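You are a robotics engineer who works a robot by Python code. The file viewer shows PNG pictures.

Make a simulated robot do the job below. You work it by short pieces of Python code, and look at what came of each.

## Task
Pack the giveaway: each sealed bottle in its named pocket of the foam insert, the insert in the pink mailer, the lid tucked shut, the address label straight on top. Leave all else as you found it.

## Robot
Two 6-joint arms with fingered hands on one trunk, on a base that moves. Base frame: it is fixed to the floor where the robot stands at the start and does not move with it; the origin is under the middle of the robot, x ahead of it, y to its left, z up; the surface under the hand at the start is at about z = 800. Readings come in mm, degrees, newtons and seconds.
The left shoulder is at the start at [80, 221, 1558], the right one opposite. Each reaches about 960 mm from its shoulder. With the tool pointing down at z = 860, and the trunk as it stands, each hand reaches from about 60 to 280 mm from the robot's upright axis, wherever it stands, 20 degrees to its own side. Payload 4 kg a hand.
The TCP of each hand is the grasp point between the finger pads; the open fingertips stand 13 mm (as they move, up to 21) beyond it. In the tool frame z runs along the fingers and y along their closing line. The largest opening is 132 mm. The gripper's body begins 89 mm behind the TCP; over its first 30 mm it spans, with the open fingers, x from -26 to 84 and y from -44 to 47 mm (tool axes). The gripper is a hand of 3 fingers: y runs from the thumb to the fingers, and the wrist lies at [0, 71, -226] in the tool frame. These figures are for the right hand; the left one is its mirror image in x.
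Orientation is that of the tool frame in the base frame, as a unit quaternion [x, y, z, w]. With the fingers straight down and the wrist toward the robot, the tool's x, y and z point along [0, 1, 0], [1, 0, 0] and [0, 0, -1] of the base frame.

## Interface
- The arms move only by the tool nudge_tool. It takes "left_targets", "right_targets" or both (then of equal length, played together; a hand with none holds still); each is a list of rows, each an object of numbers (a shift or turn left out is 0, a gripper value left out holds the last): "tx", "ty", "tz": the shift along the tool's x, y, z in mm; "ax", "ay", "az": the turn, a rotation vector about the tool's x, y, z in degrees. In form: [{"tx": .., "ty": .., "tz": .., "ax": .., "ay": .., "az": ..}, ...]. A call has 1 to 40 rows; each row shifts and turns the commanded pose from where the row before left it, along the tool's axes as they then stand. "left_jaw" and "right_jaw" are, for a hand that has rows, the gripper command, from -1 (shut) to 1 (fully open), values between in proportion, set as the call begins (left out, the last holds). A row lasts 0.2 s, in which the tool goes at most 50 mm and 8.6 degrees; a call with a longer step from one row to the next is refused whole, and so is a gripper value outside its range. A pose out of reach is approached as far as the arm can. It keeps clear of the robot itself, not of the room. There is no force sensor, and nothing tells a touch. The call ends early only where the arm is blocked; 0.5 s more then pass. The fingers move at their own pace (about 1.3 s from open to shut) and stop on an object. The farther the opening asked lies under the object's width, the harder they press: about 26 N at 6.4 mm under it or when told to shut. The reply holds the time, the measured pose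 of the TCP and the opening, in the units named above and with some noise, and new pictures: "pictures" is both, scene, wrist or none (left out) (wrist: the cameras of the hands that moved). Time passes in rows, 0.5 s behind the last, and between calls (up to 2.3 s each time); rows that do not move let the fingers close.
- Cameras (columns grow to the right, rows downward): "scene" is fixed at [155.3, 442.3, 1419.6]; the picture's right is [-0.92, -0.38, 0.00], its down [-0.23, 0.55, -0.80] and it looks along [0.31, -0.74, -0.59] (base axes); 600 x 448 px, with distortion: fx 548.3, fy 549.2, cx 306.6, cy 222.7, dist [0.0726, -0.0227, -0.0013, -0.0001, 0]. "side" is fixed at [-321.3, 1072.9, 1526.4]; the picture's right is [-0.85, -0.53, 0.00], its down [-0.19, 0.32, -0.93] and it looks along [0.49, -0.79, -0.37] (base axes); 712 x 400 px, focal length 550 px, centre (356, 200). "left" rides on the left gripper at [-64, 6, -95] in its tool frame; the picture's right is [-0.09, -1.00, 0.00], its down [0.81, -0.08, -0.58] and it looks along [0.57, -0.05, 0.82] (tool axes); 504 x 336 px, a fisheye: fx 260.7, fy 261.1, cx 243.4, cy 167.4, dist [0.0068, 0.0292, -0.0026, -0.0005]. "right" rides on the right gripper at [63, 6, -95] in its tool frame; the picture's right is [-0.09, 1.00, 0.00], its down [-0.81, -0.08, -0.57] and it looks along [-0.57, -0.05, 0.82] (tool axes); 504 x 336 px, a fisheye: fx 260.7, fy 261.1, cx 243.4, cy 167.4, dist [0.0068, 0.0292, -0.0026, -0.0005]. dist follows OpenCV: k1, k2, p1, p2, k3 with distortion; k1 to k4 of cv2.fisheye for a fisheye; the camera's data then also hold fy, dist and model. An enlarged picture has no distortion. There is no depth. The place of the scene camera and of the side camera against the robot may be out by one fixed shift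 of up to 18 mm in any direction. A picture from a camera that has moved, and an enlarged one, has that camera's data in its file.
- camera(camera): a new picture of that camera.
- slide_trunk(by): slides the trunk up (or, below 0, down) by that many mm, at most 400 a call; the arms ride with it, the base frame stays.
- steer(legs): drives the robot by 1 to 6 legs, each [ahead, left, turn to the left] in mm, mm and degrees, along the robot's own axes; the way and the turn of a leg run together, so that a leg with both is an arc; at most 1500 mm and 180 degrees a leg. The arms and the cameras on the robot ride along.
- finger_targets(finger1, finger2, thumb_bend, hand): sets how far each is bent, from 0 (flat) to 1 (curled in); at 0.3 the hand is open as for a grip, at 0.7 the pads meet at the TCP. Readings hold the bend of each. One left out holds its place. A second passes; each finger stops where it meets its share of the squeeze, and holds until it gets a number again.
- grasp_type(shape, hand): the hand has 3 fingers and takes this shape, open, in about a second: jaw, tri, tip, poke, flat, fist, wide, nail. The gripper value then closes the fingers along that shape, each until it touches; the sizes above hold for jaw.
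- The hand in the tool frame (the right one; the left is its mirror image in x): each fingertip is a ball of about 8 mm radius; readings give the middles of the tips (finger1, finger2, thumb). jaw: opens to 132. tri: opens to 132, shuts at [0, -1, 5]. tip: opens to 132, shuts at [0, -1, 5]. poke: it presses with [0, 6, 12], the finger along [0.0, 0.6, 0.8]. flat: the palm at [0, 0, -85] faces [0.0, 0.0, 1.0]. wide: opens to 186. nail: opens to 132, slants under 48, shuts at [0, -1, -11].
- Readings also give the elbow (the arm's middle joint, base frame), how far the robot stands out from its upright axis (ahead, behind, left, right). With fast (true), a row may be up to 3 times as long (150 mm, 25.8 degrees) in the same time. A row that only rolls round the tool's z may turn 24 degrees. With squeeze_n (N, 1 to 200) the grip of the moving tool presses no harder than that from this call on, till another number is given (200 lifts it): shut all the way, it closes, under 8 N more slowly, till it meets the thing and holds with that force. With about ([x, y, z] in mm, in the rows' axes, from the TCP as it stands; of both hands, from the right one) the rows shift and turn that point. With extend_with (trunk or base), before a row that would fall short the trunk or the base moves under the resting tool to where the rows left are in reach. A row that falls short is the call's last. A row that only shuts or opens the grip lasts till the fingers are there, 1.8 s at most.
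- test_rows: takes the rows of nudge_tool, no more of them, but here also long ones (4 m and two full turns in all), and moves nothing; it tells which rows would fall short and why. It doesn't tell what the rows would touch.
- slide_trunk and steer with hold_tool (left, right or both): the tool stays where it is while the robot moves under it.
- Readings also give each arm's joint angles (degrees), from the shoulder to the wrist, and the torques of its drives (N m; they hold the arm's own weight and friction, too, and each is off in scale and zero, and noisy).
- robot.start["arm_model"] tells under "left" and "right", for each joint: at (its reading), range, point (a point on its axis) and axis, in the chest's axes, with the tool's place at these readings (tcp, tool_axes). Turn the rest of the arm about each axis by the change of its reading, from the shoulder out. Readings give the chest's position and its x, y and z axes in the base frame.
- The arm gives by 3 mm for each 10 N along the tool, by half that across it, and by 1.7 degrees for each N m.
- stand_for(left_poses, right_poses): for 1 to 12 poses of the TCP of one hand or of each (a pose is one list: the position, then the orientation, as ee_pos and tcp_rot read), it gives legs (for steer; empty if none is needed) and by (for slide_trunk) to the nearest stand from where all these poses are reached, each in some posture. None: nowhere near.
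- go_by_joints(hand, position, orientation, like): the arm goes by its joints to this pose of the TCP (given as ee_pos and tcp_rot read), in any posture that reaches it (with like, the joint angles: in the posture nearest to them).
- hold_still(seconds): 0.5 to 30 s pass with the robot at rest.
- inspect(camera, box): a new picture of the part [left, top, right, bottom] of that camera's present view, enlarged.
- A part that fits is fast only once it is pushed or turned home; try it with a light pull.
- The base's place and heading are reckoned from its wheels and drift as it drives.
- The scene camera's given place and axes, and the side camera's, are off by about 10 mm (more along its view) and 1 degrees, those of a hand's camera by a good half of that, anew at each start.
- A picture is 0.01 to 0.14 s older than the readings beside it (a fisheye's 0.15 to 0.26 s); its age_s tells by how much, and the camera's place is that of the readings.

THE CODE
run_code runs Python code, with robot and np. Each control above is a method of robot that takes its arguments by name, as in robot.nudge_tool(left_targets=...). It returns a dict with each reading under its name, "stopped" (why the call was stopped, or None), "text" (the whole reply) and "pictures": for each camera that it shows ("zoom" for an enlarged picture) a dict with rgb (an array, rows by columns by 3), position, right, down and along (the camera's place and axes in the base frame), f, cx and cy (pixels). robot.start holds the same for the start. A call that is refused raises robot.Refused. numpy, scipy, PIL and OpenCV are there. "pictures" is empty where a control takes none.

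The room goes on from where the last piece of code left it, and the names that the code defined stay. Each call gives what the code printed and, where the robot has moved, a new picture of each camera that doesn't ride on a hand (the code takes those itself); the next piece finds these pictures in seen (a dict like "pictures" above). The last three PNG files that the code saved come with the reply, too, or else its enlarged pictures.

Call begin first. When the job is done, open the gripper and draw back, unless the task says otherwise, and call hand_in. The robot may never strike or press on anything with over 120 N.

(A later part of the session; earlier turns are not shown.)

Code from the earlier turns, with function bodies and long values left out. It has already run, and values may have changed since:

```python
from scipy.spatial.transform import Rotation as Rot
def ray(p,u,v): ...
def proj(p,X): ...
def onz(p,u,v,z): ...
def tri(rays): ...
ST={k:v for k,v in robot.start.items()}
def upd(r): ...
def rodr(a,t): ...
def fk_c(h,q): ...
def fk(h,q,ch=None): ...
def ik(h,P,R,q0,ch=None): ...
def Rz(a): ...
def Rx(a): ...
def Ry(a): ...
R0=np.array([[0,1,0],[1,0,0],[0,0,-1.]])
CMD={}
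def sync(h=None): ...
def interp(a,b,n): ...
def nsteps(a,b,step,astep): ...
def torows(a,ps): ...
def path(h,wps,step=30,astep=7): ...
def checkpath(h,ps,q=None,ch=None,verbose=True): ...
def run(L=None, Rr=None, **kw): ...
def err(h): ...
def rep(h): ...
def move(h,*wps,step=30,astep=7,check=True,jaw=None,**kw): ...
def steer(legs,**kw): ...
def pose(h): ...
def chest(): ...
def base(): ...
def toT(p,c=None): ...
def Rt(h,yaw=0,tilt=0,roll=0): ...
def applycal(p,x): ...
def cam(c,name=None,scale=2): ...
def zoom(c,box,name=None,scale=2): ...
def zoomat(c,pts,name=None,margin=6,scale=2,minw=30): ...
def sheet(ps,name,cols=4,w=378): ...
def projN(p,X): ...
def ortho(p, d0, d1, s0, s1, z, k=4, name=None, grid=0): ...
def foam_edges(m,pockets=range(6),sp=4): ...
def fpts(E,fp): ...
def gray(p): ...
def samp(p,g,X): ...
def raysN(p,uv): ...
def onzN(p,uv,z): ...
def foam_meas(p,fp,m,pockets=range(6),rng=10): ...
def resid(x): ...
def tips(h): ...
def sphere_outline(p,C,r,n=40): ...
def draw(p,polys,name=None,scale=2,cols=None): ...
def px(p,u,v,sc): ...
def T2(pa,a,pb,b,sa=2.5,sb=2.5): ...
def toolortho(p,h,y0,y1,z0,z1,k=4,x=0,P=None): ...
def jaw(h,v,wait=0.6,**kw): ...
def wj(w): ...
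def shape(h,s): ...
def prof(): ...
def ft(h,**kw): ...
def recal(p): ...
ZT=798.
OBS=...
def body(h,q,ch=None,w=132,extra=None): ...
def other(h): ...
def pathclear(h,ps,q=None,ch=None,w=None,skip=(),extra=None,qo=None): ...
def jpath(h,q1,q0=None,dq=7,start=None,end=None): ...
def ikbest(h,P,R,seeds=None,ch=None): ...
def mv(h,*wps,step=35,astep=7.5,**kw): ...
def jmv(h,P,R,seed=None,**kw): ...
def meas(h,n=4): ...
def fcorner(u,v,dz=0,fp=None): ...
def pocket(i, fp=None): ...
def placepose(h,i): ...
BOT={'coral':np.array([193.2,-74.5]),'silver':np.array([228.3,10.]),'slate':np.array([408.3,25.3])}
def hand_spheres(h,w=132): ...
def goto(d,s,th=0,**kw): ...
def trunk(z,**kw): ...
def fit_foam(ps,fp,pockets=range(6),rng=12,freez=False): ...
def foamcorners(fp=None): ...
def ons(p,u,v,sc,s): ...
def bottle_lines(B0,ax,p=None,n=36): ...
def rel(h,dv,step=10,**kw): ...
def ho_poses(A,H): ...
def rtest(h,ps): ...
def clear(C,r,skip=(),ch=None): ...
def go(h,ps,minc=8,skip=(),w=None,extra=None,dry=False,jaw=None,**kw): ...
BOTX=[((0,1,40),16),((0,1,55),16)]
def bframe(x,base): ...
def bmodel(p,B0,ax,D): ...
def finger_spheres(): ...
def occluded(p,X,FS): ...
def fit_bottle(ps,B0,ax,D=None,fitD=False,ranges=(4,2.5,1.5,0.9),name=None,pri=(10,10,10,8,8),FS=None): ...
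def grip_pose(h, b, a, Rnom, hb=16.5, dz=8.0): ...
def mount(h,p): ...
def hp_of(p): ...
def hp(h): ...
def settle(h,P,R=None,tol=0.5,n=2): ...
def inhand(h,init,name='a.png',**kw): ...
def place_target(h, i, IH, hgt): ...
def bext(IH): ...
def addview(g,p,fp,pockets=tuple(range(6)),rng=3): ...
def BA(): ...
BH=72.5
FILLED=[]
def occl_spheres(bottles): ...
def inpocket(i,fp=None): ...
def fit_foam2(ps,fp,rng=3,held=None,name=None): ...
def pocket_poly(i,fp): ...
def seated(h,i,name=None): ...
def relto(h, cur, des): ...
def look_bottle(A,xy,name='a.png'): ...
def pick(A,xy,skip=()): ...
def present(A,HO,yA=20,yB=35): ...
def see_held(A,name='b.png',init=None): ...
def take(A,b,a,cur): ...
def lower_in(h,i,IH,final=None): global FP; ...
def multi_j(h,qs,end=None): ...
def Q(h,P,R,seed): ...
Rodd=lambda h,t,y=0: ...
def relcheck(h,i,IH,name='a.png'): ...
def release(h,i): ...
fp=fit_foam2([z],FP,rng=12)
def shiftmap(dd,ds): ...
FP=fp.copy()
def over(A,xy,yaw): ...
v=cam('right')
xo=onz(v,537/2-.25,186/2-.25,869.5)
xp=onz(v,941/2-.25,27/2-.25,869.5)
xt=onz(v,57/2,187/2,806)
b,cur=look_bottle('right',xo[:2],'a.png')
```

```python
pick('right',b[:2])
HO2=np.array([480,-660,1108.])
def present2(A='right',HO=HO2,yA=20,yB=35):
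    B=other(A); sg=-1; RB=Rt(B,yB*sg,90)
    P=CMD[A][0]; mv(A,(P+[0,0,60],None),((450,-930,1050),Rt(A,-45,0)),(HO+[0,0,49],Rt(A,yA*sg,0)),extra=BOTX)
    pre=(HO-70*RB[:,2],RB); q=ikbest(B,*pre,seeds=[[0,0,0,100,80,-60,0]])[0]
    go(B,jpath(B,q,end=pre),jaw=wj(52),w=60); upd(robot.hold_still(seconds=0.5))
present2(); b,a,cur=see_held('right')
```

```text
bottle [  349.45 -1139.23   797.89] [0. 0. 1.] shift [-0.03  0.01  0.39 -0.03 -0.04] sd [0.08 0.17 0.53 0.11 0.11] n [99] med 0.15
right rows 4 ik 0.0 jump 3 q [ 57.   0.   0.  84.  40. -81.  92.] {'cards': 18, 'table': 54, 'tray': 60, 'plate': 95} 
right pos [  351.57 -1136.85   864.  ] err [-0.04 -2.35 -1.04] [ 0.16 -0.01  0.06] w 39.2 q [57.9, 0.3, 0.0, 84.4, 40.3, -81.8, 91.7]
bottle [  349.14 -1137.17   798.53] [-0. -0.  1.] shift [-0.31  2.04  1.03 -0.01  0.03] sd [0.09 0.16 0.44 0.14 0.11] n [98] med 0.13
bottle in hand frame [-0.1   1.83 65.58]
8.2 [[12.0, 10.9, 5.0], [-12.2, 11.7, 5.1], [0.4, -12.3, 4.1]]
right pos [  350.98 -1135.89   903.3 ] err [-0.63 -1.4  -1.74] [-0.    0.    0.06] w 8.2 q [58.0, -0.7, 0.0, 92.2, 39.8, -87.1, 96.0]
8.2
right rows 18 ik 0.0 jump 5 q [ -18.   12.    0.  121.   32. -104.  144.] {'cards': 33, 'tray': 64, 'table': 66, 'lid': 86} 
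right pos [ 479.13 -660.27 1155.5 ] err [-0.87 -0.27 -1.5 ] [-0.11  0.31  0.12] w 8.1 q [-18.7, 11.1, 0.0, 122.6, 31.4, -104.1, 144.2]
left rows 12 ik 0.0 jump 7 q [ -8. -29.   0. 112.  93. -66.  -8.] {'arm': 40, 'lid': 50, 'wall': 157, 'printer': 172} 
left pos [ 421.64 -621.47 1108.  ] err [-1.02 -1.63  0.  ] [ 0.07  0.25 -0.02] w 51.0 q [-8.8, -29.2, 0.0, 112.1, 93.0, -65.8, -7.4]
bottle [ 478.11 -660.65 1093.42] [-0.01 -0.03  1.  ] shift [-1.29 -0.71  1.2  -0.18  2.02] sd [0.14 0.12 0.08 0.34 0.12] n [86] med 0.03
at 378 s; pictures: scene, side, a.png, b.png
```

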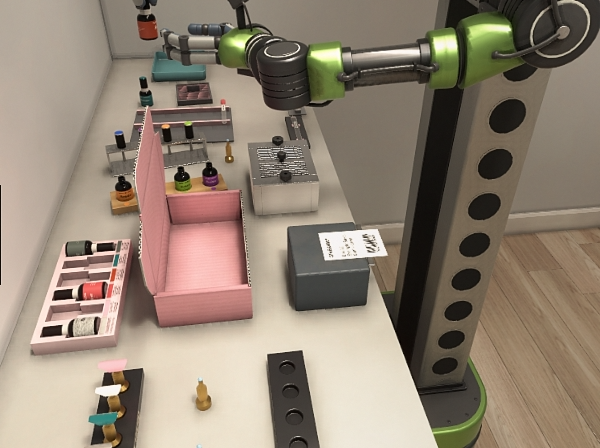

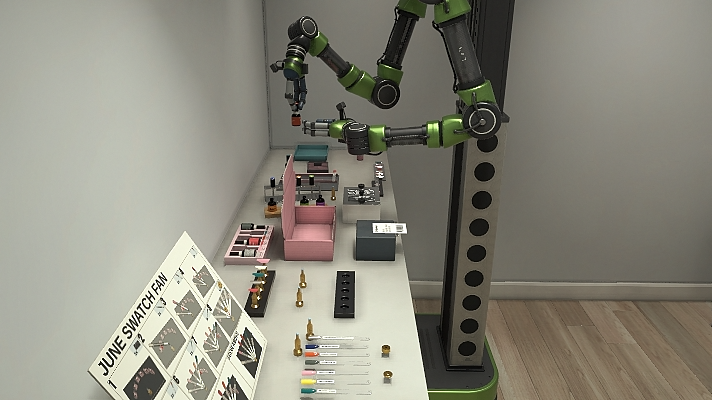

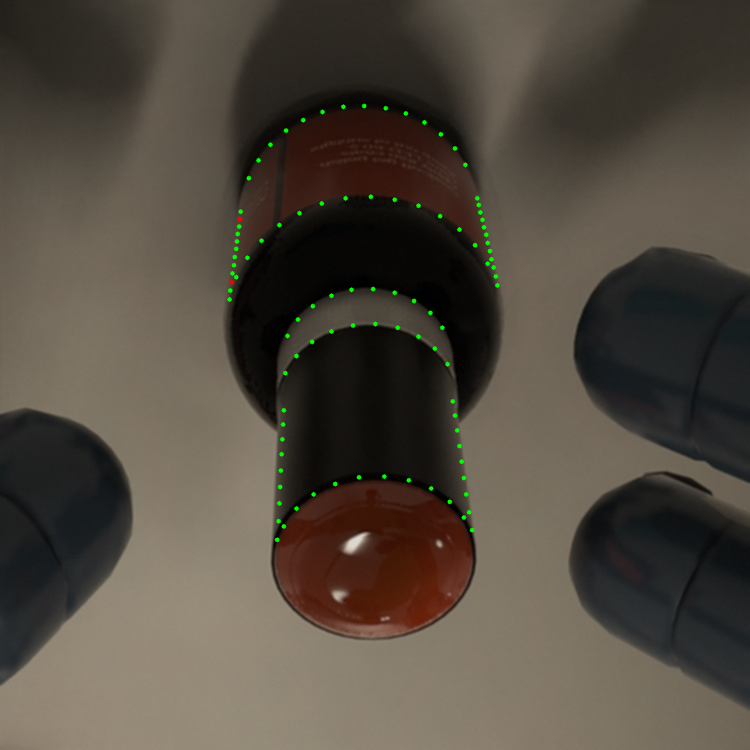

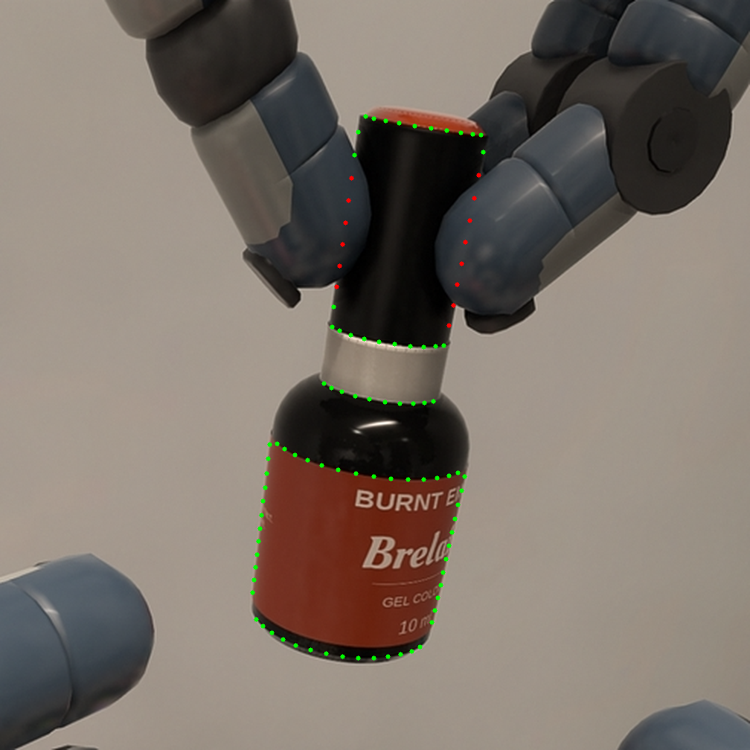

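```python
def take(A,b,a,cur):
    B=other(A); sx=1 if B=='right' else -1
    G=grip_pose(B,b,a,cur[1],hb=16,dz=7); t=relto(B,cur,G)
    mv(B,(t[0]-35*t[1][:,2],t[1]),t,step=15,skip=('arm',)); upd(robot.hold_still(seconds=0.5))
    for k in range(3):
        P,R=hp(B); init=(P+R@np.array([-16*sx,0,7]),R[:,0]*sx)
        b,a,cur=see_held(A,'a.png',init); e=cur[1].T@(b+a*16-cur[0]); ea=cur[1].T@a; print('body centre in hand',e,ea)
        if np.linalg.norm(e-[0,0,7])>7: raise Exception('off')
        if np.linalg.norm(e-[0,0,7])<1.3 and abs(ea[1])<0.035 and abs(ea[2])<0.035: break
        t=relto(B,cur,grip_pose(B,b,a,cur[1],hb=16,dz=7)); mv(B,t,step=10,skip=('arm',)); upd(robot.hold_still(seconds=0.5))
    jaw(B,-1,squeeze_n=12,wait=0.8); print(ST[B+'_grip_width'],ST[B+'_fingertips'])
    if not 21<ST[B+'_grip_width']<32: raise Exception('grip width')
    jaw(A,wj(45),wait=0.5); sg=1 if A=='left' else -1
    mv(A,(CMD[A][0]+[0,0,40],Rt(A,20*sg,4)),(CMD[A][0]+[10,170*sg,35],Rt(A,20*sg,22)),step=20,skip=('arm',)); upd(robot.hold_still(seconds=0.5))
    return inhand(B,(np.array([-16*sx,0,7.]),np.array([sx,0,0.])),name='b.png',ranges=(3,1.5,0.9))
IH=take('right',b,a,cur)
def to_odd(h,i,IH,dry=False):
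    s_=pocket(i)[0][1]
    qa=Q(h,(500,-430,1165),Ry(-65)@R0,[0,0,0,110,0,-90,0]); qb=Q(h,(590,s_,1115),Rodd(h,15),[0,20,0,90,-40,-90,-90])
    go(h,multi_j(h,[qa,qb]),dry=dry,extra=bext(IH))
    if not dry:
        mv(h,((612,s_,1020),Rodd(h,3)),place_target(h,i,IH,90),extra=bext(IH)); upd(robot.hold_still(seconds=0.5))
to_odd('left',3,IH,dry=True)
for i in (3,1):
    q,e=ik('left',*place_target('left',i,IH,10),[0,30,0,40,-40,-70,-80]); print(i,q,e,clear(*body('left',q,None,30),('foam',))['lid'])
```

```text
left rows 5 ik 0.0 jump 2 q [-15. -20.   0. 107.  90. -60.  -4.] {'lid': 50, 'printer': 175, 'dust': 177, 'wall': 185} 
left pos [ 474.12 -658.48 1109.1 ] err [ 0.34 -2.55  0.1 ] [ 0.07  0.18 -0.18] w 51.0 q [-15.3, -20.5, 0.0, 107.3, 90.0, -59.2, -4.1]
bottle [ 477.65 -661.39 1094.55] [-0.01 -0.03  1.  ] shift [-0.72 -0.22 -0.35  0.01 -0.14] sd [0.1  0.09 0.09 0.26 0.12] n [86] med 0.03
body centre in hand [ 0.33 -0.63  6.55] [-1.  0. -0.]
25.9 [[-12.6, 19.8, 5.5], [12.2, 21.0, 4.7], [0.7, -21.3, 4.0]]
right rows 11 ik 0.0 jump 4 q [   4.    2.    0.  138.   34. -105.  117.] {'wall': 133, 'lid': 134, 'dust': 232, 'brushes': 265} 
right pos [ 488.26 -831.99 1190.8 ] err [-1.74 -1.99 -1.2 ] [-0.05  0.11  0.22] w 45.7 q [4.2, 1.5, 0.0, 138.8, 34.5, -105.3, 117.0]
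bottle [ 479.45 -659.8  1091.76] [-0.03 -0.04  1.  ] shift [-1.08 -0.09 -0.24  0.23  0.66] sd [0.1  0.1  0.09 0.25 0.13] n [76] med 0.03
in hand [16.22 -0.34  6.26] [-1.   -0.01 -0.  ] 25.3
left rows 29 ik 0.0 jump 7 q [  -6.   15.    0.  107.  -44. -107.  -97.] {'lid': 51, 'wall': 77, 'arm': 99, 'dust': 190} 
3 [ -4.79  33.07   0.    31.84 -41.59 -74.53 -69.18] 2.814635937574058e-13 47.09790497914446
1 [  2.83  32.48   0.    32.91 -43.07 -70.22 -74.88] 3.6835151827231865e-13 47.42102826627183
at 389 s; pictures: scene, side, a.png, b.png
```

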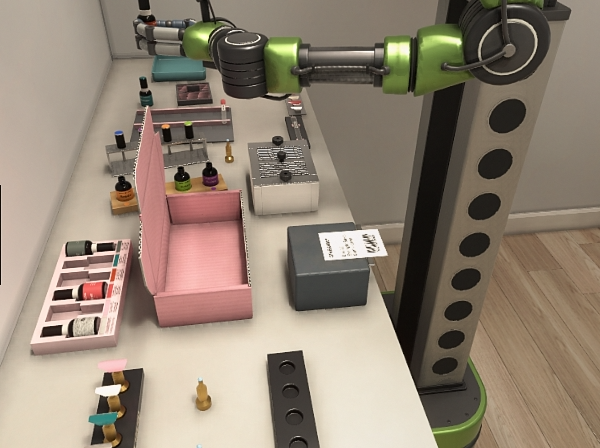

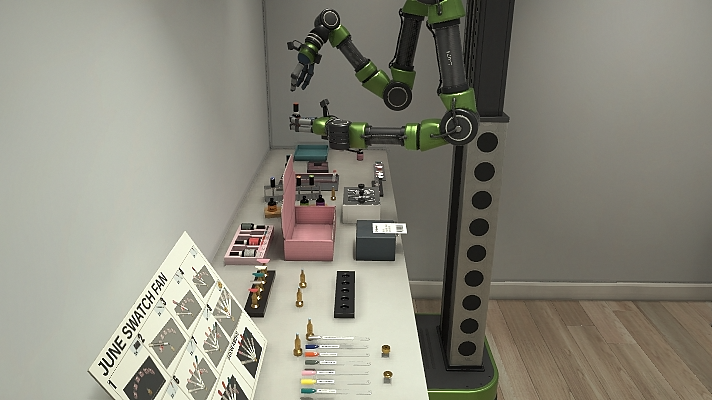

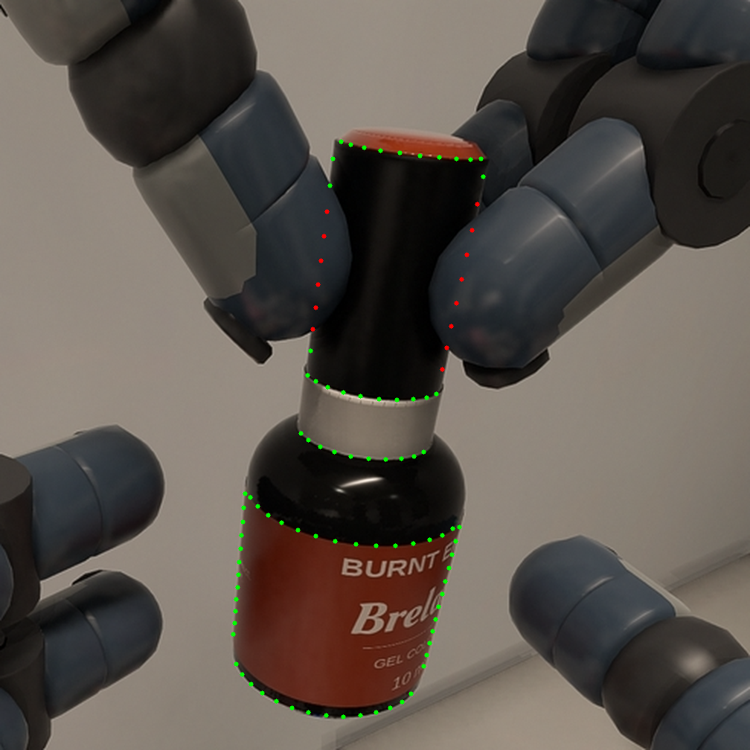

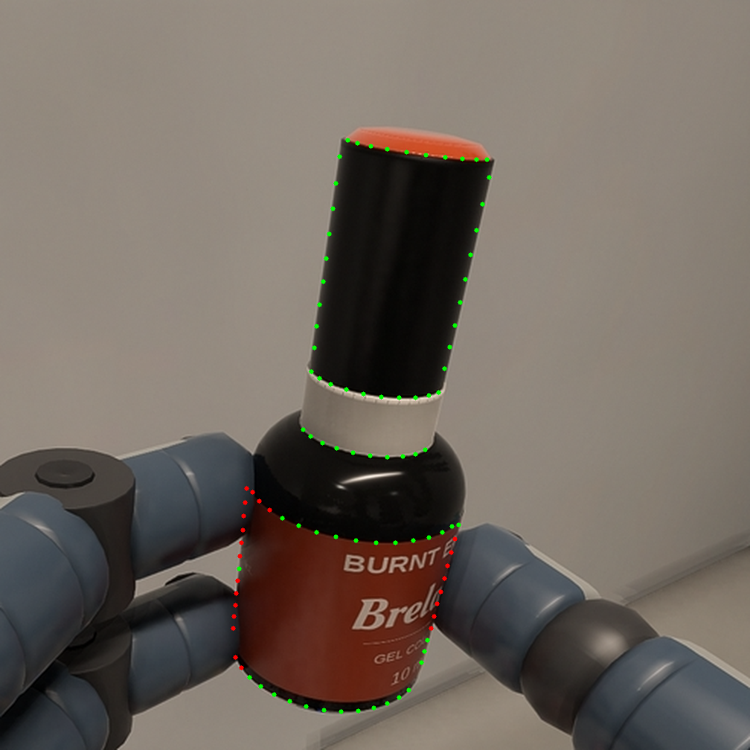

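```python
def lower_in(h,i,IH,tcph=17.5):
    T_=place_target(h,i,IH,26); mv(h,T_,step=20,skip=('foam',),minc=4); upd(robot.hold_still(seconds=0.5))
    for k in range(4):
        IH,fp,e,(b,a,pa)=relcheck(h,i,IH)
        if np.hypot(e[0],e[1])>7: raise Exception('far off')
        hf=tcph-IH[0][2]-IH[1][2]*16; hh=17 if k==0 else hf
        if k>=2 and np.hypot(e[0],e[1])<0.6 and abs(e[2]-hh)<1: break
        if k==3: print('not converged'); break
        dR=Rot.align_vectors([pa],[a])[0].as_matrix() if k==0 else np.eye(3)
        P,R=CMD[h]; m=P+R@(IH[0]+IH[1]*BH/2); R2=dR@R
        t=(m+np.array([-e[0],-e[1],hh-e[2]])-R2@(IH[0]+IH[1]*BH/2),R2)
        ps=path(h,[t],6); run(L=ps) if h=='left' else run(Rr=ps); upd(robot.hold_still(seconds=0.5))
    print('IH',IH); return IH,e
to_odd('left',3,IH)
IH=inhand('left',IH,ranges=(2,1.2,0.8),pri=(2,2,2,1,1),name=None)
IH,e=lower_in('left',3,IH)
zoomat('scene',[(540,-340,800),(650,-420,860)],'c.png',scale=1.5);
```

```text
left rows 29 ik 0.0 jump 7 q [  -6.   15.    0.  107.  -44. -107.  -97.] {'lid': 51, 'wall': 77, 'arm': 99, 'dust': 190} 
left pos [ 589.38 -382.23 1116.  ] err [-0.62 -1.42  1.  ] [0.27 0.1  0.31] w 24.6 q [-6.0, 14.2, 0.0, 108.5, -44.2, -107.2, -97.2]
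left rows 6 ik 0.0 jump 9 q [ -5.  25.   0.  60. -40. -90. -82.] {'wall': 20, 'lid': 47, 'foam': 59, 'box': 91} 
left pos [ 619.23 -382.8   916.2 ] err [ 0.81 -1.36 -2.01] [0.22 0.1  0.04] w 24.5 q [-5.0, 24.0, 0.0, 61.8, -40.0, -90.4, -82.5]
bottle [ 634.65 -383.09  910.87] [-1.    0.    0.01] shift [ 0.09 -0.1  -0.62 -0.12 -0.41] sd [0.08 0.06 0.13 0.17 0.22] n [77] med 0.03
in hand [16.31 -0.22  7.1 ] [-1.   -0.01 -0.01] 24.5
left rows 4 ik 0.0 jump 6 q [ -5.  29.   0.  42. -41. -79. -73.] {'wall': 20, 'table': 44, 'lid': 46, 'box': 108} 
left pos [ 619.08 -381.53  854.6 ] err [ 0.8  -0.21 -0.33] [ 0.32  0.02 -0.11] w 24.5 q [-4.9, 27.8, 0.0, 44.6, -40.7, -79.9, -73.8]
bottle [ 633.1  -381.51  848.28] [-1.    0.01  0.  ] shift [ 0.01  0.01 -0.01  0.21 -0.13] sd [0.07 0.07 0.12 0.16 0.17] n [75] med 0.03
foam [ 590.01 -361.2   822.04   -0.32] sd [0.05 0.05 0.06 0.04] n [104] med 0.06
offset along -1.00 lateral 2.37 height 26.32  yaw -0.15 pitch 0.12
bottle [ 632.85 -379.12  839.42] [-1.   -0.01 -0.01] shift [-0.07  0.06  0.   -0.23  0.37] sd [0.07 0.07 0.13 0.16 0.18] n [75] med 0.05
foam [ 591.08 -361.77  822.25   -0.23] sd [0.05 0.05 0.06 0.05] n [94] med 0.05
offset along 0.36 lateral -0.03 height 16.99  yaw 0.61 pitch -0.29
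bottle [ 633.49 -378.1   834.57] [-1.   -0.01 -0.01] shift [ 0.01 -0.03  0.01 -0.03  0.11] sd [0.07 0.06 0.12 0.15 0.17] n [78] med 0.04
foam [ 591.32 -360.82  822.86   -0.21] sd [0.05 0.05 0.07 0.05] n [87] med 0.06
offset along -0.04 lateral -0.05 height 11.48  yaw 0.67 pitch -0.36
IH (array([16.26, -0.35,  6.94]), array([-1.  , -0.01, -0.  ]))
at 402 s; pictures: scene, side, a.png, c.png
```

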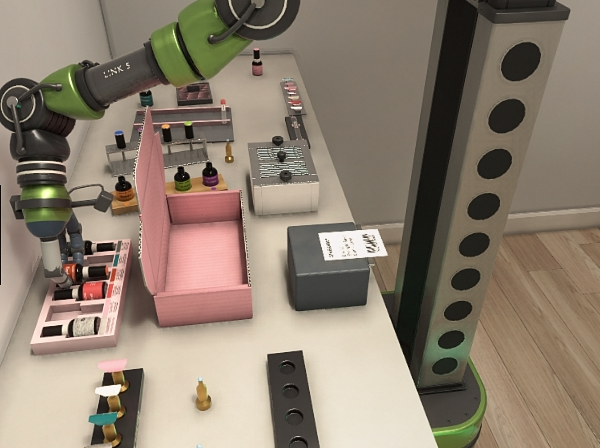

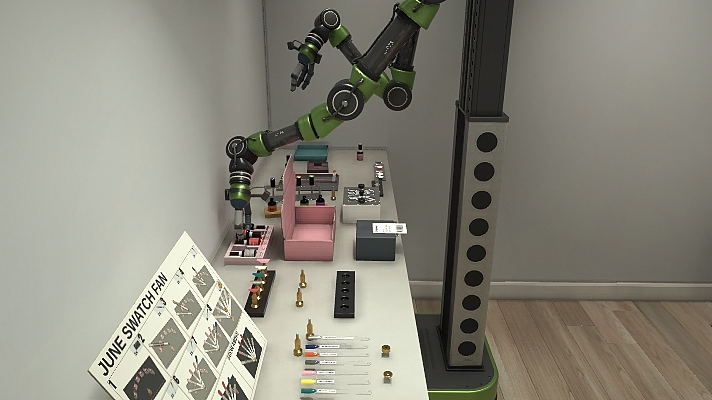

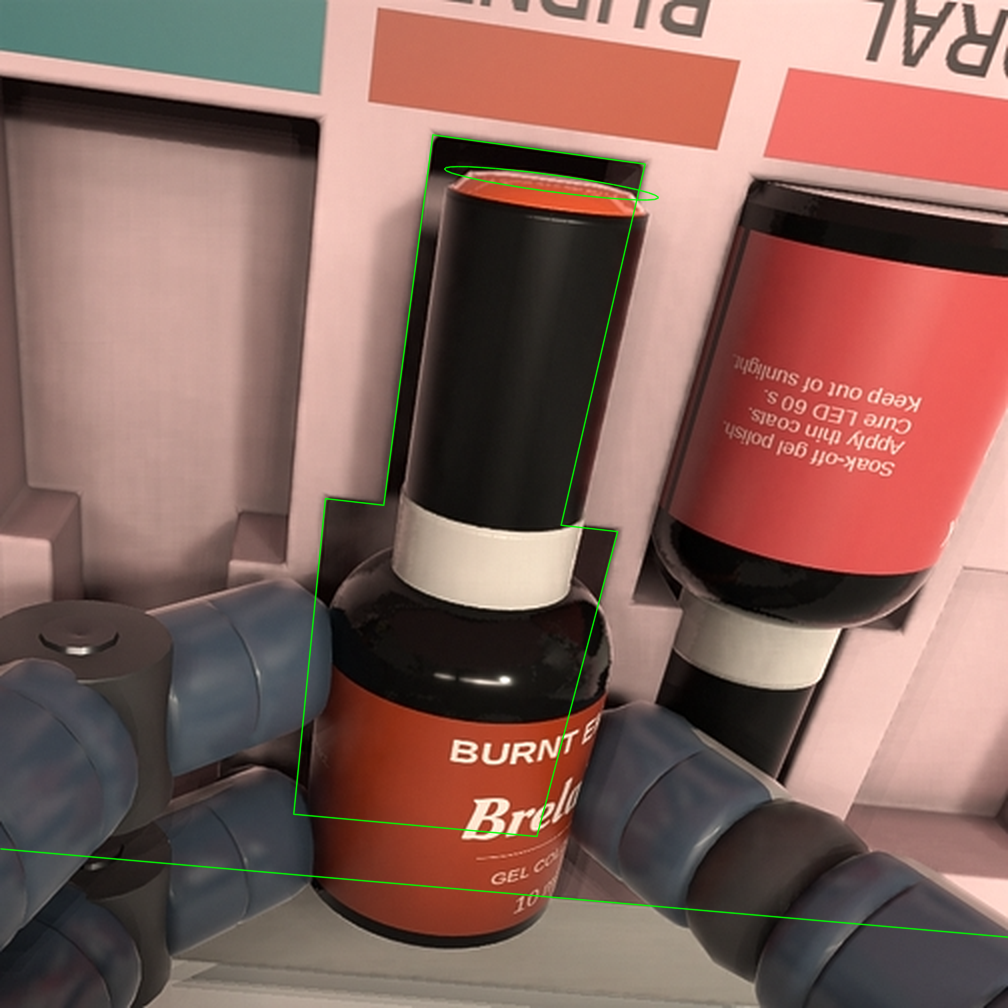

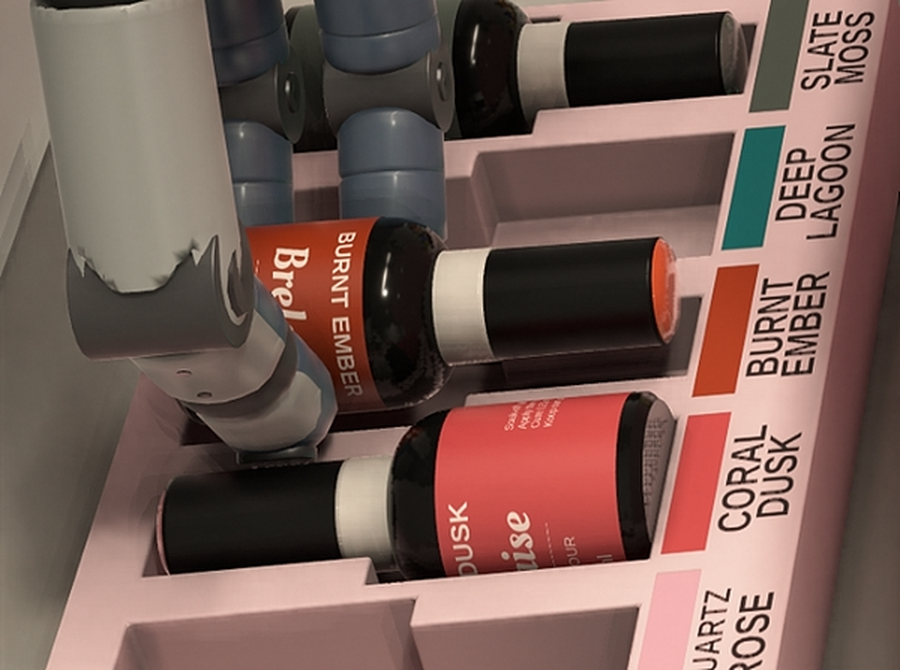

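```python
def release(h,i,w=35):
    jaw(h,wj(w),wait=0.7); FILLED.append(i)
    c,a=pocket(i); zoomat(h,[c+a*u+np.array([0,w,0]) for u in(-42,42) for w in (-25,25)],'a.png',margin=6,scale=1.5)
    mv(h,(CMD[h][0]+[0,0,70],None),step=15,skip=('foam',),minc=4)
rel('left',[0,0,-1]); release('left',3)
zoomat('scene',foamcorners(),'c.png',scale=1.7);
```

```text
left pos [ 616.93 -379.49  839.9 ] err [-0.7  -0.56  1.62] [ 0.14 -0.04  0.22] w 24.5 q [-4.6, 29.5, 0.0, 38.8, -41.3, -76.7, -70.8]
left rows 5 ik 0.0 jump 5 q [ -5.  25.   0.  59. -40. -88. -81.] {'wall': 22, 'table': 41, 'lid': 45, 'box': 105} 
left pos [ 616.78 -379.17  910.3 ] err [-0.85 -0.23  2.02] [ 0.03 -0.01  0.22] w 35.6 q [-4.6, 23.5, 0.0, 61.1, -39.9, -89.0, -81.5]
at 406 s; pictures: scene, side, a.png, c.png
```

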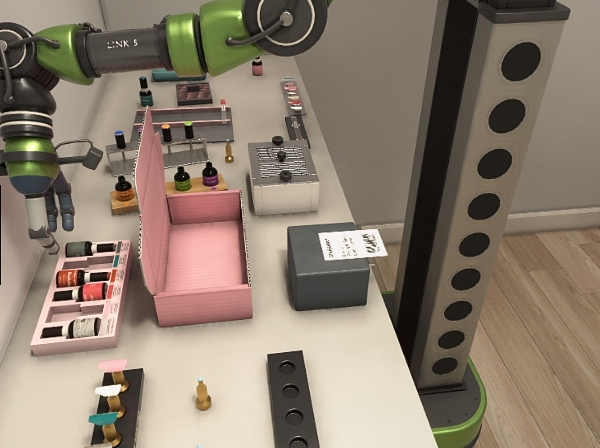

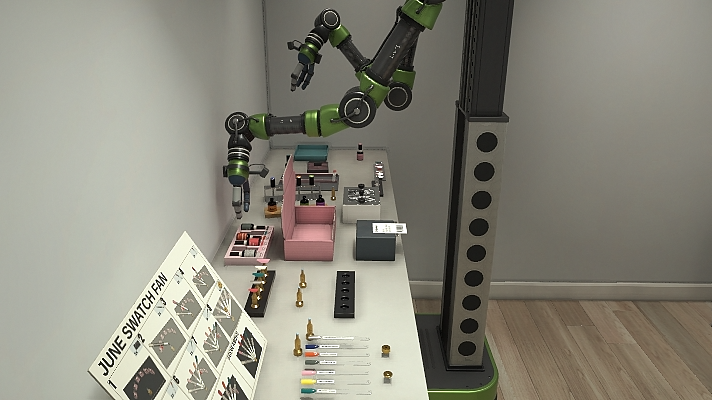

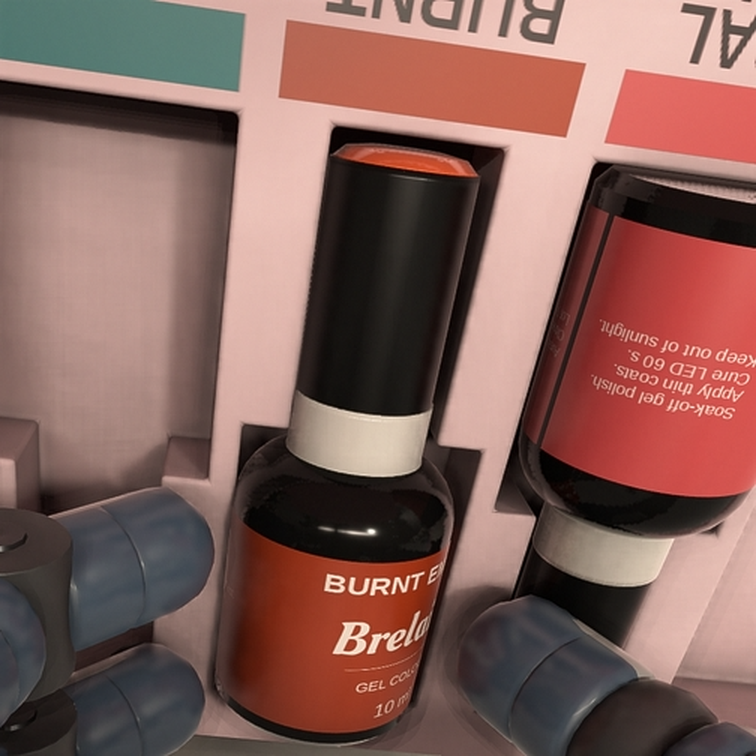

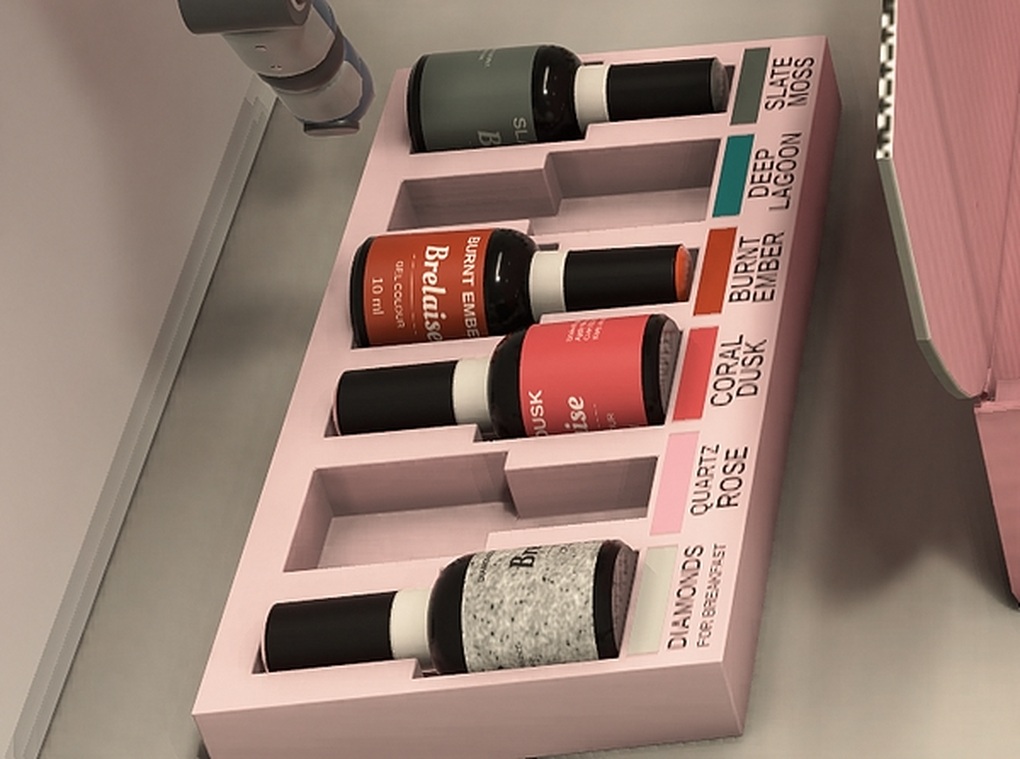

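```python
def from_odd(h,i):
    s_=pocket(i)[0][1]
    mv(h,((612,s_,1020),Rodd(h,3)),((590,s_,1115),Rodd(h,15)))
    qa=Q(h,(520,-400,1165),Ry(-60)@R0,[0,0,0,110,0,-90,0]); Pe=(np.array([500,-400,1120.]),Rt(h,0,38)); qb=Q(h,*Pe,[10,0,0,120,45,-90,80])
    go(h,multi_j(h,[qa,qb],end=Pe))
from_odd('left',3)
b,cur=over('right',BOT['pink'],-70)
```

```text
left rows 7 ik 0.0 jump 9 q [  -6.   15.    0.  107.  -44. -107.  -97.] {'wall': 26, 'lid': 43, 'foam': 87, 'table': 125} 
left pos [ 586.89 -380.93 1115.1 ] err [-3.11 -0.12  0.1 ] [ 0.1  -0.09  0.28] w 35.8 q [-5.7, 14.2, 0.0, 108.6, -43.9, -107.2, -97.4]
left rows 27 ik 0.0 jump 8 q [ 16. -11.   0. 131.  48. -93.  75.] {'lid': 61, 'wall': 75, 'printer': 205, 'dust': 239} 
left pos [ 500.17 -402.59 1121.2 ] err [ 0.17 -2.59  1.2 ] [0.02 0.14 0.08] w 35.8 q [15.7, -11.6, 0.0, 132.0, 48.0, -93.3, 75.9]
right rows 14 ik 0.0 jump 5 q [  74.    7.    0.   95.   41. -103.   94.] {'endwall': 60, 'wall': 150, 'tray': 160, 'cards': 162} 
right pos [  263.71 -1232.67   978.1 ] err [ 0.24  0.72 -1.9 ] [0.03 0.32 0.13] w 38.8 q [74.9, 7.0, 0.0, 95.4, 40.9, -103.1, 93.8]
right rows 3 ik 0.0 jump 4 q [ 74.   7.   0.  84.  40. -94.  87.] {'endwall': 60, 'table': 97, 'cards': 119, 'tray': 119} 
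right pos [  262.77 -1235.15   905.9 ] err [-0.71 -1.75 -2.1 ] [0.03 0.32 0.13] w 38.8 q [75.0, 7.3, 0.0, 83.3, 39.7, -94.1, 85.9]
bottle [  261.23 -1232.62   797.72] [ 0. -0.  1.] shift [-2.23  0.72  0.22 -0.06  0.08] sd [0.06 0.16 0.52 0.11 0.11] n [96] med 0.12
at 420 s; pictures: scene, side, b.png, a.png
```

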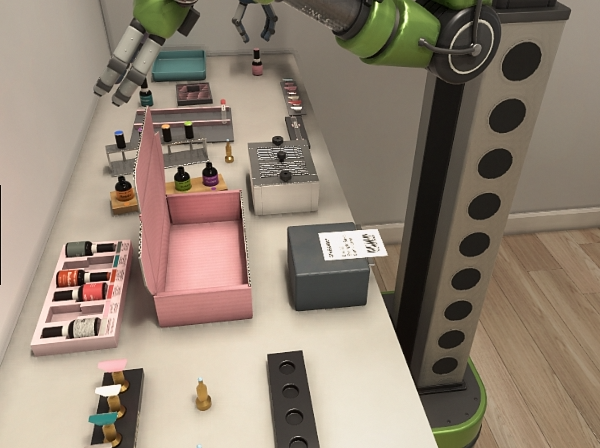

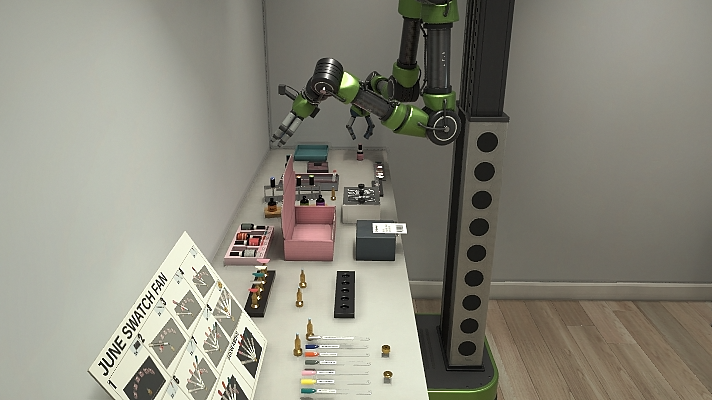

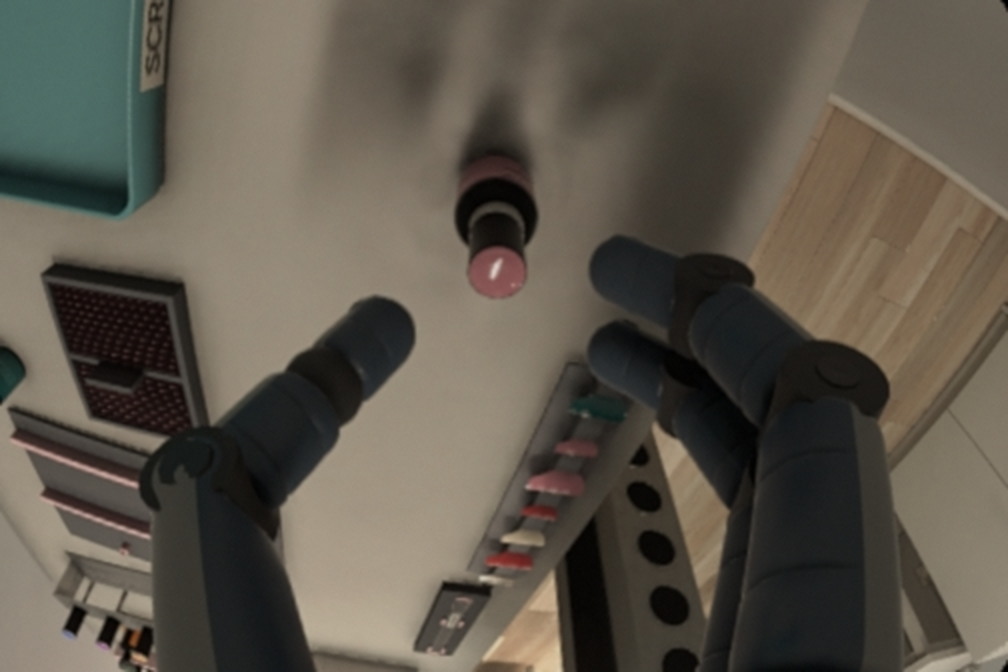

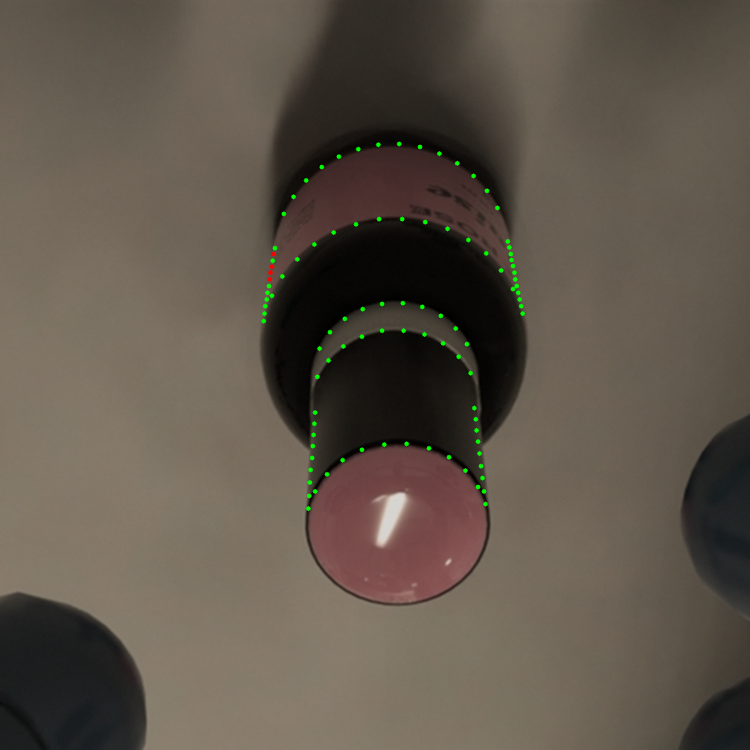

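```python
pick('right',b[:2])
present2(); b,a,cur=see_held('right','c.png')
IH=take('right',b,a,cur)
```

```text
bottle [  261.19 -1232.61   797.73] [ 0. -0.  1.] shift [-0.04 -0.04  0.23 -0.06  0.08] sd [0.06 0.16 0.52 0.11 0.11] n [96] med 0.13
right rows 4 ik 0.0 jump 3 q [ 74.   8.   0.  76.  40. -88.  82.] {'table': 56, 'endwall': 64, 'cards': 96, 'tray': 99} 
right pos [  265.32 -1232.73   866.4 ] err [ 0.43 -2.88 -0.48] [0.03 0.32 0.13] w 38.8 q [74.5, 8.0, 0.0, 75.7, 39.6, -88.5, 82.0]
bottle [  261.67 -1233.74   798.2 ] [ 0. -0.  1.] shift [ 0.58 -1.18  0.7  -0.22  0.  ] sd [0.07 0.18 0.46 0.13 0.13] n [95] med 0.14
bottle in hand frame [-1.05  2.72 67.19]
right pos [  263.68 -1231.95   865.9 ] err [ 0.29 -2.67 -0.98] [0.03 0.32 0.13] w 38.8 q [74.7, 7.8, 0.0, 75.8, 39.6, -88.5, 81.7]
7.7 [[12.4, 11.3, 5.1], [-11.9, 11.9, 5.2], [0.5, -12.3, 3.2]]
right pos [  263.9  -1230.08   908.  ] err [ 0.51 -0.81  1.12] [0.03 0.32 0.13] w 7.7 q [74.7, 6.5, 0.0, 84.3, 39.7, -94.1, 86.4]
7.7
right rows 22 ik 0.0 jump 5 q [ -18.   12.    0.  121.   32. -104.  144.] {'endwall': 65, 'table': 68, 'lid': 86, 'cards': 98} 
right pos [ 479.11 -660.5  1158.8 ] err [-0.89 -0.5   1.8 ] [0.1  0.21 0.12] w 8.0 q [-18.6, 11.2, 0.0, 122.7, 31.7, -104.2, 144.1]
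left rows 12 ik 0.0 jump 7 q [ -8. -28.   0. 111.  93. -66.  -8.] {'arm': 41, 'lid': 50, 'wall': 157, 'printer': 172} 
left pos [ 421.56 -622.37 1109.4 ] err [-1.1  -2.52  1.4 ] [ 0.05 -0.22  0.38] w 52.3 q [-9.6, -29.1, 0.0, 112.0, 93.4, -64.7, -8.0]
bottle [ 482.57 -662.15 1095.18] [-0.1   0.01  1.  ] shift [ 0.91 -0.73 -0.27  5.49  2.  ] sd [0.22 0.19 0.14 0.48 0.16] n [86] med 0.12
left rows 5 ik 0.0 jump 4 q [-14. -19.   0. 102.  96. -61. -14.] {'lid': 46, 'printer': 156, 'dust': 165, 'box': 179} 
left pos [ 476.63 -658.03 1106.6 ] err [ 1.74 -2.47 -1.24] [ 0.08 -0.01  0.09] w 52.3 q [-15.1, -19.4, 0.0, 103.0, 96.0, -60.0, -13.8]
bottle [ 480.42 -660.68 1093.41] [-0.04 -0.04  1.  ] shift [-0.99 -0.45  0.54 -4.47  0.23] sd [0.09 0.08 0.06 0.26 0.14] n [85] med 0.03
body centre in hand [-0.67 -0.77  5.41] [-1.   -0.01  0.08]
left rows 1 ik 0.0 jump 8 q [-15. -20.   0. 106.  90. -60.  -6.] {'lid': 51, 'dust': 182, 'printer': 183, 'wall': 185} 
left pos [ 473.13 -657.04 1108.4 ] err [ 0.06 -1.76 -0.48] [-0.04 -0.07  0.26] w 52.3 q [-15.2, -20.4, 0.0, 106.9, 90.1, -58.9, -5.8]
bottle [ 480.54 -660.2  1093.68] [-0.03 -0.04  1.  ] shift [-0.72 -0.91  0.01 -0.39 -0.34] sd [0.1  0.09 0.08 0.26 0.14] n [84] med 0.02
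body centre in hand [-0.07 -1.24  6.83] [-1.    0.01  0.01]
27.9 [[-11.8, 19.7, 4.8], [12.3, 20.4, 5.1], [0.6, -21.9, 2.9]]
right rows 11 ik 0.0 jump 4 q [   4.    2.    0.  138.   34. -105.  117.] {'wall': 133, 'lid': 134, 'dust': 232, 'brushes': 265} 
right pos [ 489.29 -830.51 1190.8 ] err [-0.71 -0.51 -1.2 ] [-0.08  0.    0.1 ] w 45.4 q [4.1, 1.6, 0.0, 138.8, 34.4, -105.3, 117.2]
bottle [ 479.38 -661.39 1092.31] [-0.02 -0.04  1.  ] shift [-0.95 -0.73  0.06 -0.86 -0.42] sd [0.1  0.1  0.08 0.25 0.12] n [77] med 0.04
in hand [15.87 -1.38  6.2 ] [-1.    0.01  0.01] 27.9
at 450 s; pictures: scene, side, c.png, a.png, b.png
```

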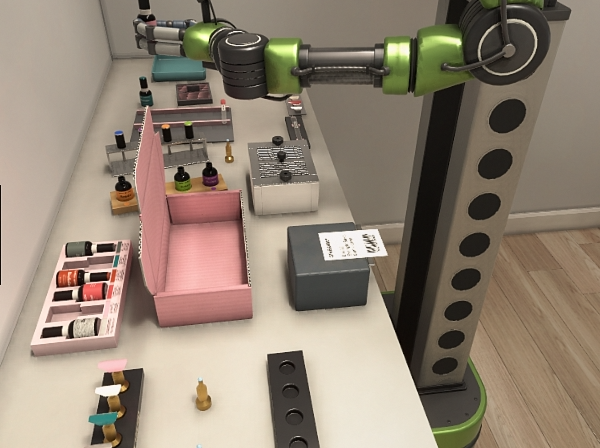

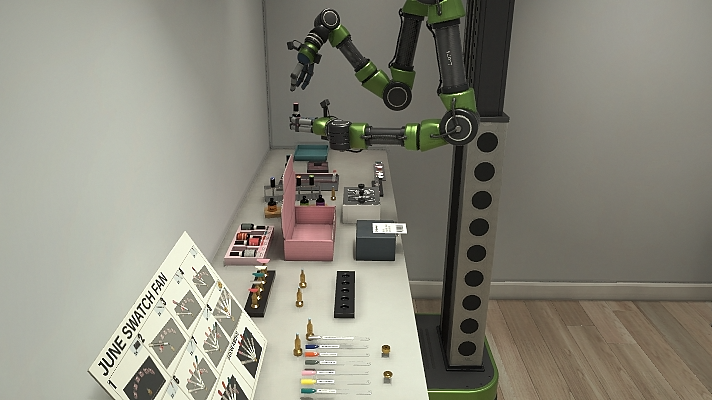

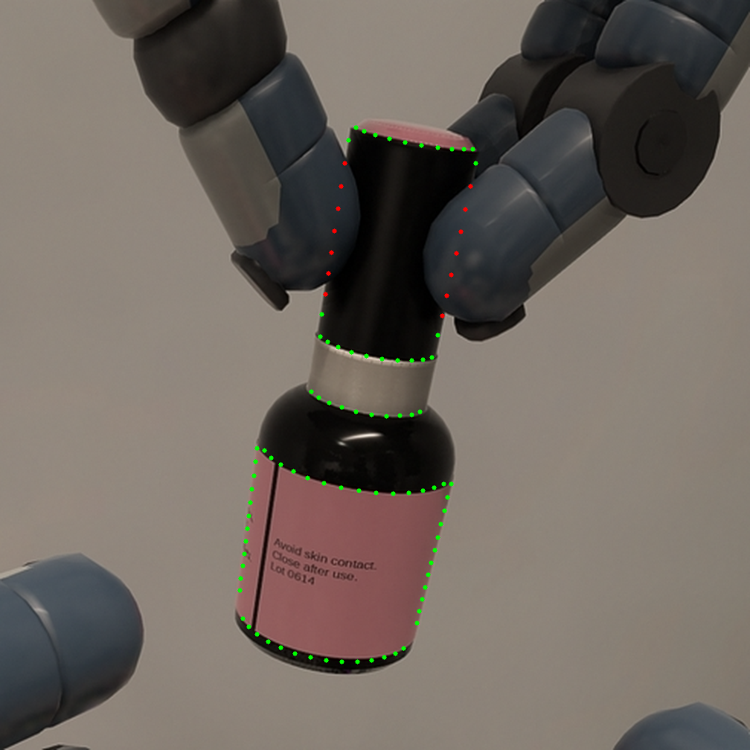

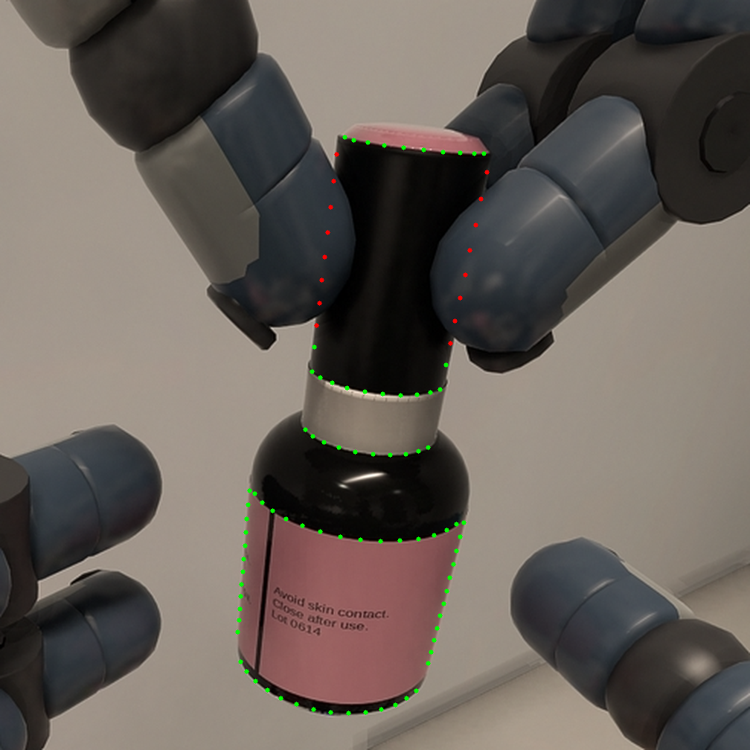

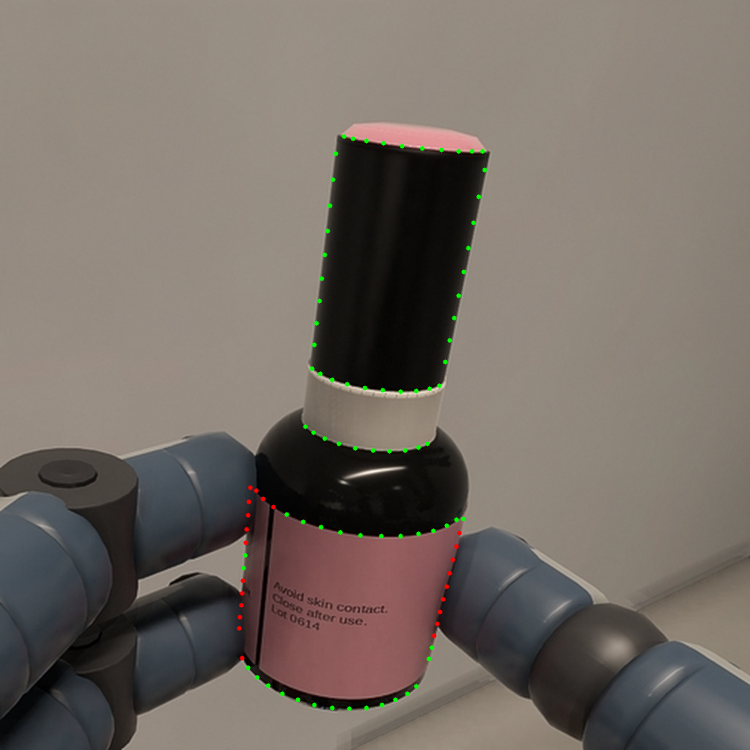

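```python
FP=np.array([591.3,-361.5,822.2,-0.25])
to_odd('left',1,IH)
IH=inhand('left',IH,ranges=(2,1.2,0.8),pri=(2,2,2,1,1),name=None)
IH,e=lower_in('left',1,IH,tcph=18)
zoomat('scene',[(540,-270,800),(650,-350,860)],'c.png',scale=1.5);
```

```text
left rows 30 ik 0.0 jump 7 q [   4.   15.    0.  107.  -40. -101. -103.] {'lid': 51, 'wall': 74, 'arm': 99, 'dust': 189} 
left pos [ 590.89 -311.46 1116.8 ] err [ 0.89 -2.75  1.8 ] [0.05 0.16 0.28] w 27.4 q [3.4, 14.3, 0.0, 108.6, -40.5, -102.3, -103.6]
left rows 6 ik 0.0 jump 9 q [  3.  25.   0.  60. -40. -85. -90.] {'wall': 18, 'lid': 48, 'foam': 59, 'nails': 89} 
left pos [ 618.36 -312.09  920.1 ] err [ 0.43 -2.04  1.47] [ 0.33 -0.09  0.35] w 27.4 q [2.7, 23.7, 0.0, 62.6, -40.4, -86.1, -89.9]
bottle [ 633.62 -309.57  912.54] [-1.  0.  0.] shift [ 0.04  0.32 -0.52  0.31 -0.14] sd [0.08 0.06 0.13 0.18 0.22] n [76] med 0.03
in hand [15.92 -1.53  6.72] [-1.    0.    0.01] 27.4
left rows 4 ik 0.0 jump 6 q [  3.  29.   0.  42. -42. -75. -80.] {'wall': 17, 'table': 44, 'lid': 48, 'nails': 66} 
left pos [ 618.99 -311.07  856.9 ] err [ 1.09 -0.78  1.75] [ 0.33 -0.08  0.01] w 27.4 q [2.9, 28.2, 0.0, 44.4, -41.9, -75.5, -80.9]
bottle [ 632.69 -308.08  849.46] [-1.  0.  0.] shift [ 0.01  0.03  0.02  0.1  -0.09] sd [0.07 0.07 0.12 0.15 0.18] n [75] med 0.04
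foam [ 589.87 -358.22  821.62   -0.21] sd [0.06 0.06 0.1  0.06] n [59] med 0.04
offset along -0.44 lateral 2.51 height 27.92  yaw -0.01 pitch 0.13
bottle [ 632.76 -306.63  838.26] [-1.    0.01  0.01] shift [ 0.08 -0.14 -0.04  0.03 -0.28] sd [0.07 0.07 0.12 0.16 0.17] n [75] med 0.04
foam [ 590.66 -359.19  821.44   -0.18] sd [0.06 0.06 0.09 0.06] n [58] med 0.03
offset along 0.26 lateral 0.03 height 17.06  yaw -0.15 pitch 0.39
bottle [ 634.   -305.84  832.86] [-1.    0.    0.01] shift [-0.06 -0.06  0.08 -0.13 -0.13] sd [0.07 0.07 0.12 0.15 0.17] n [76] med 0.03
foam [ 591.56 -358.79  821.86   -0.1 ] sd [0.06 0.06 0.09 0.06] n [58] med 0.06
offset along -0.15 lateral -0.28 height 11.26  yaw -0.12 pitch 0.42
IH (array([15.96, -1.26,  6.9 ]), array([-1.  , -0.  ,  0.01]))
at 464 s; pictures: scene, side, a.png, c.png
```

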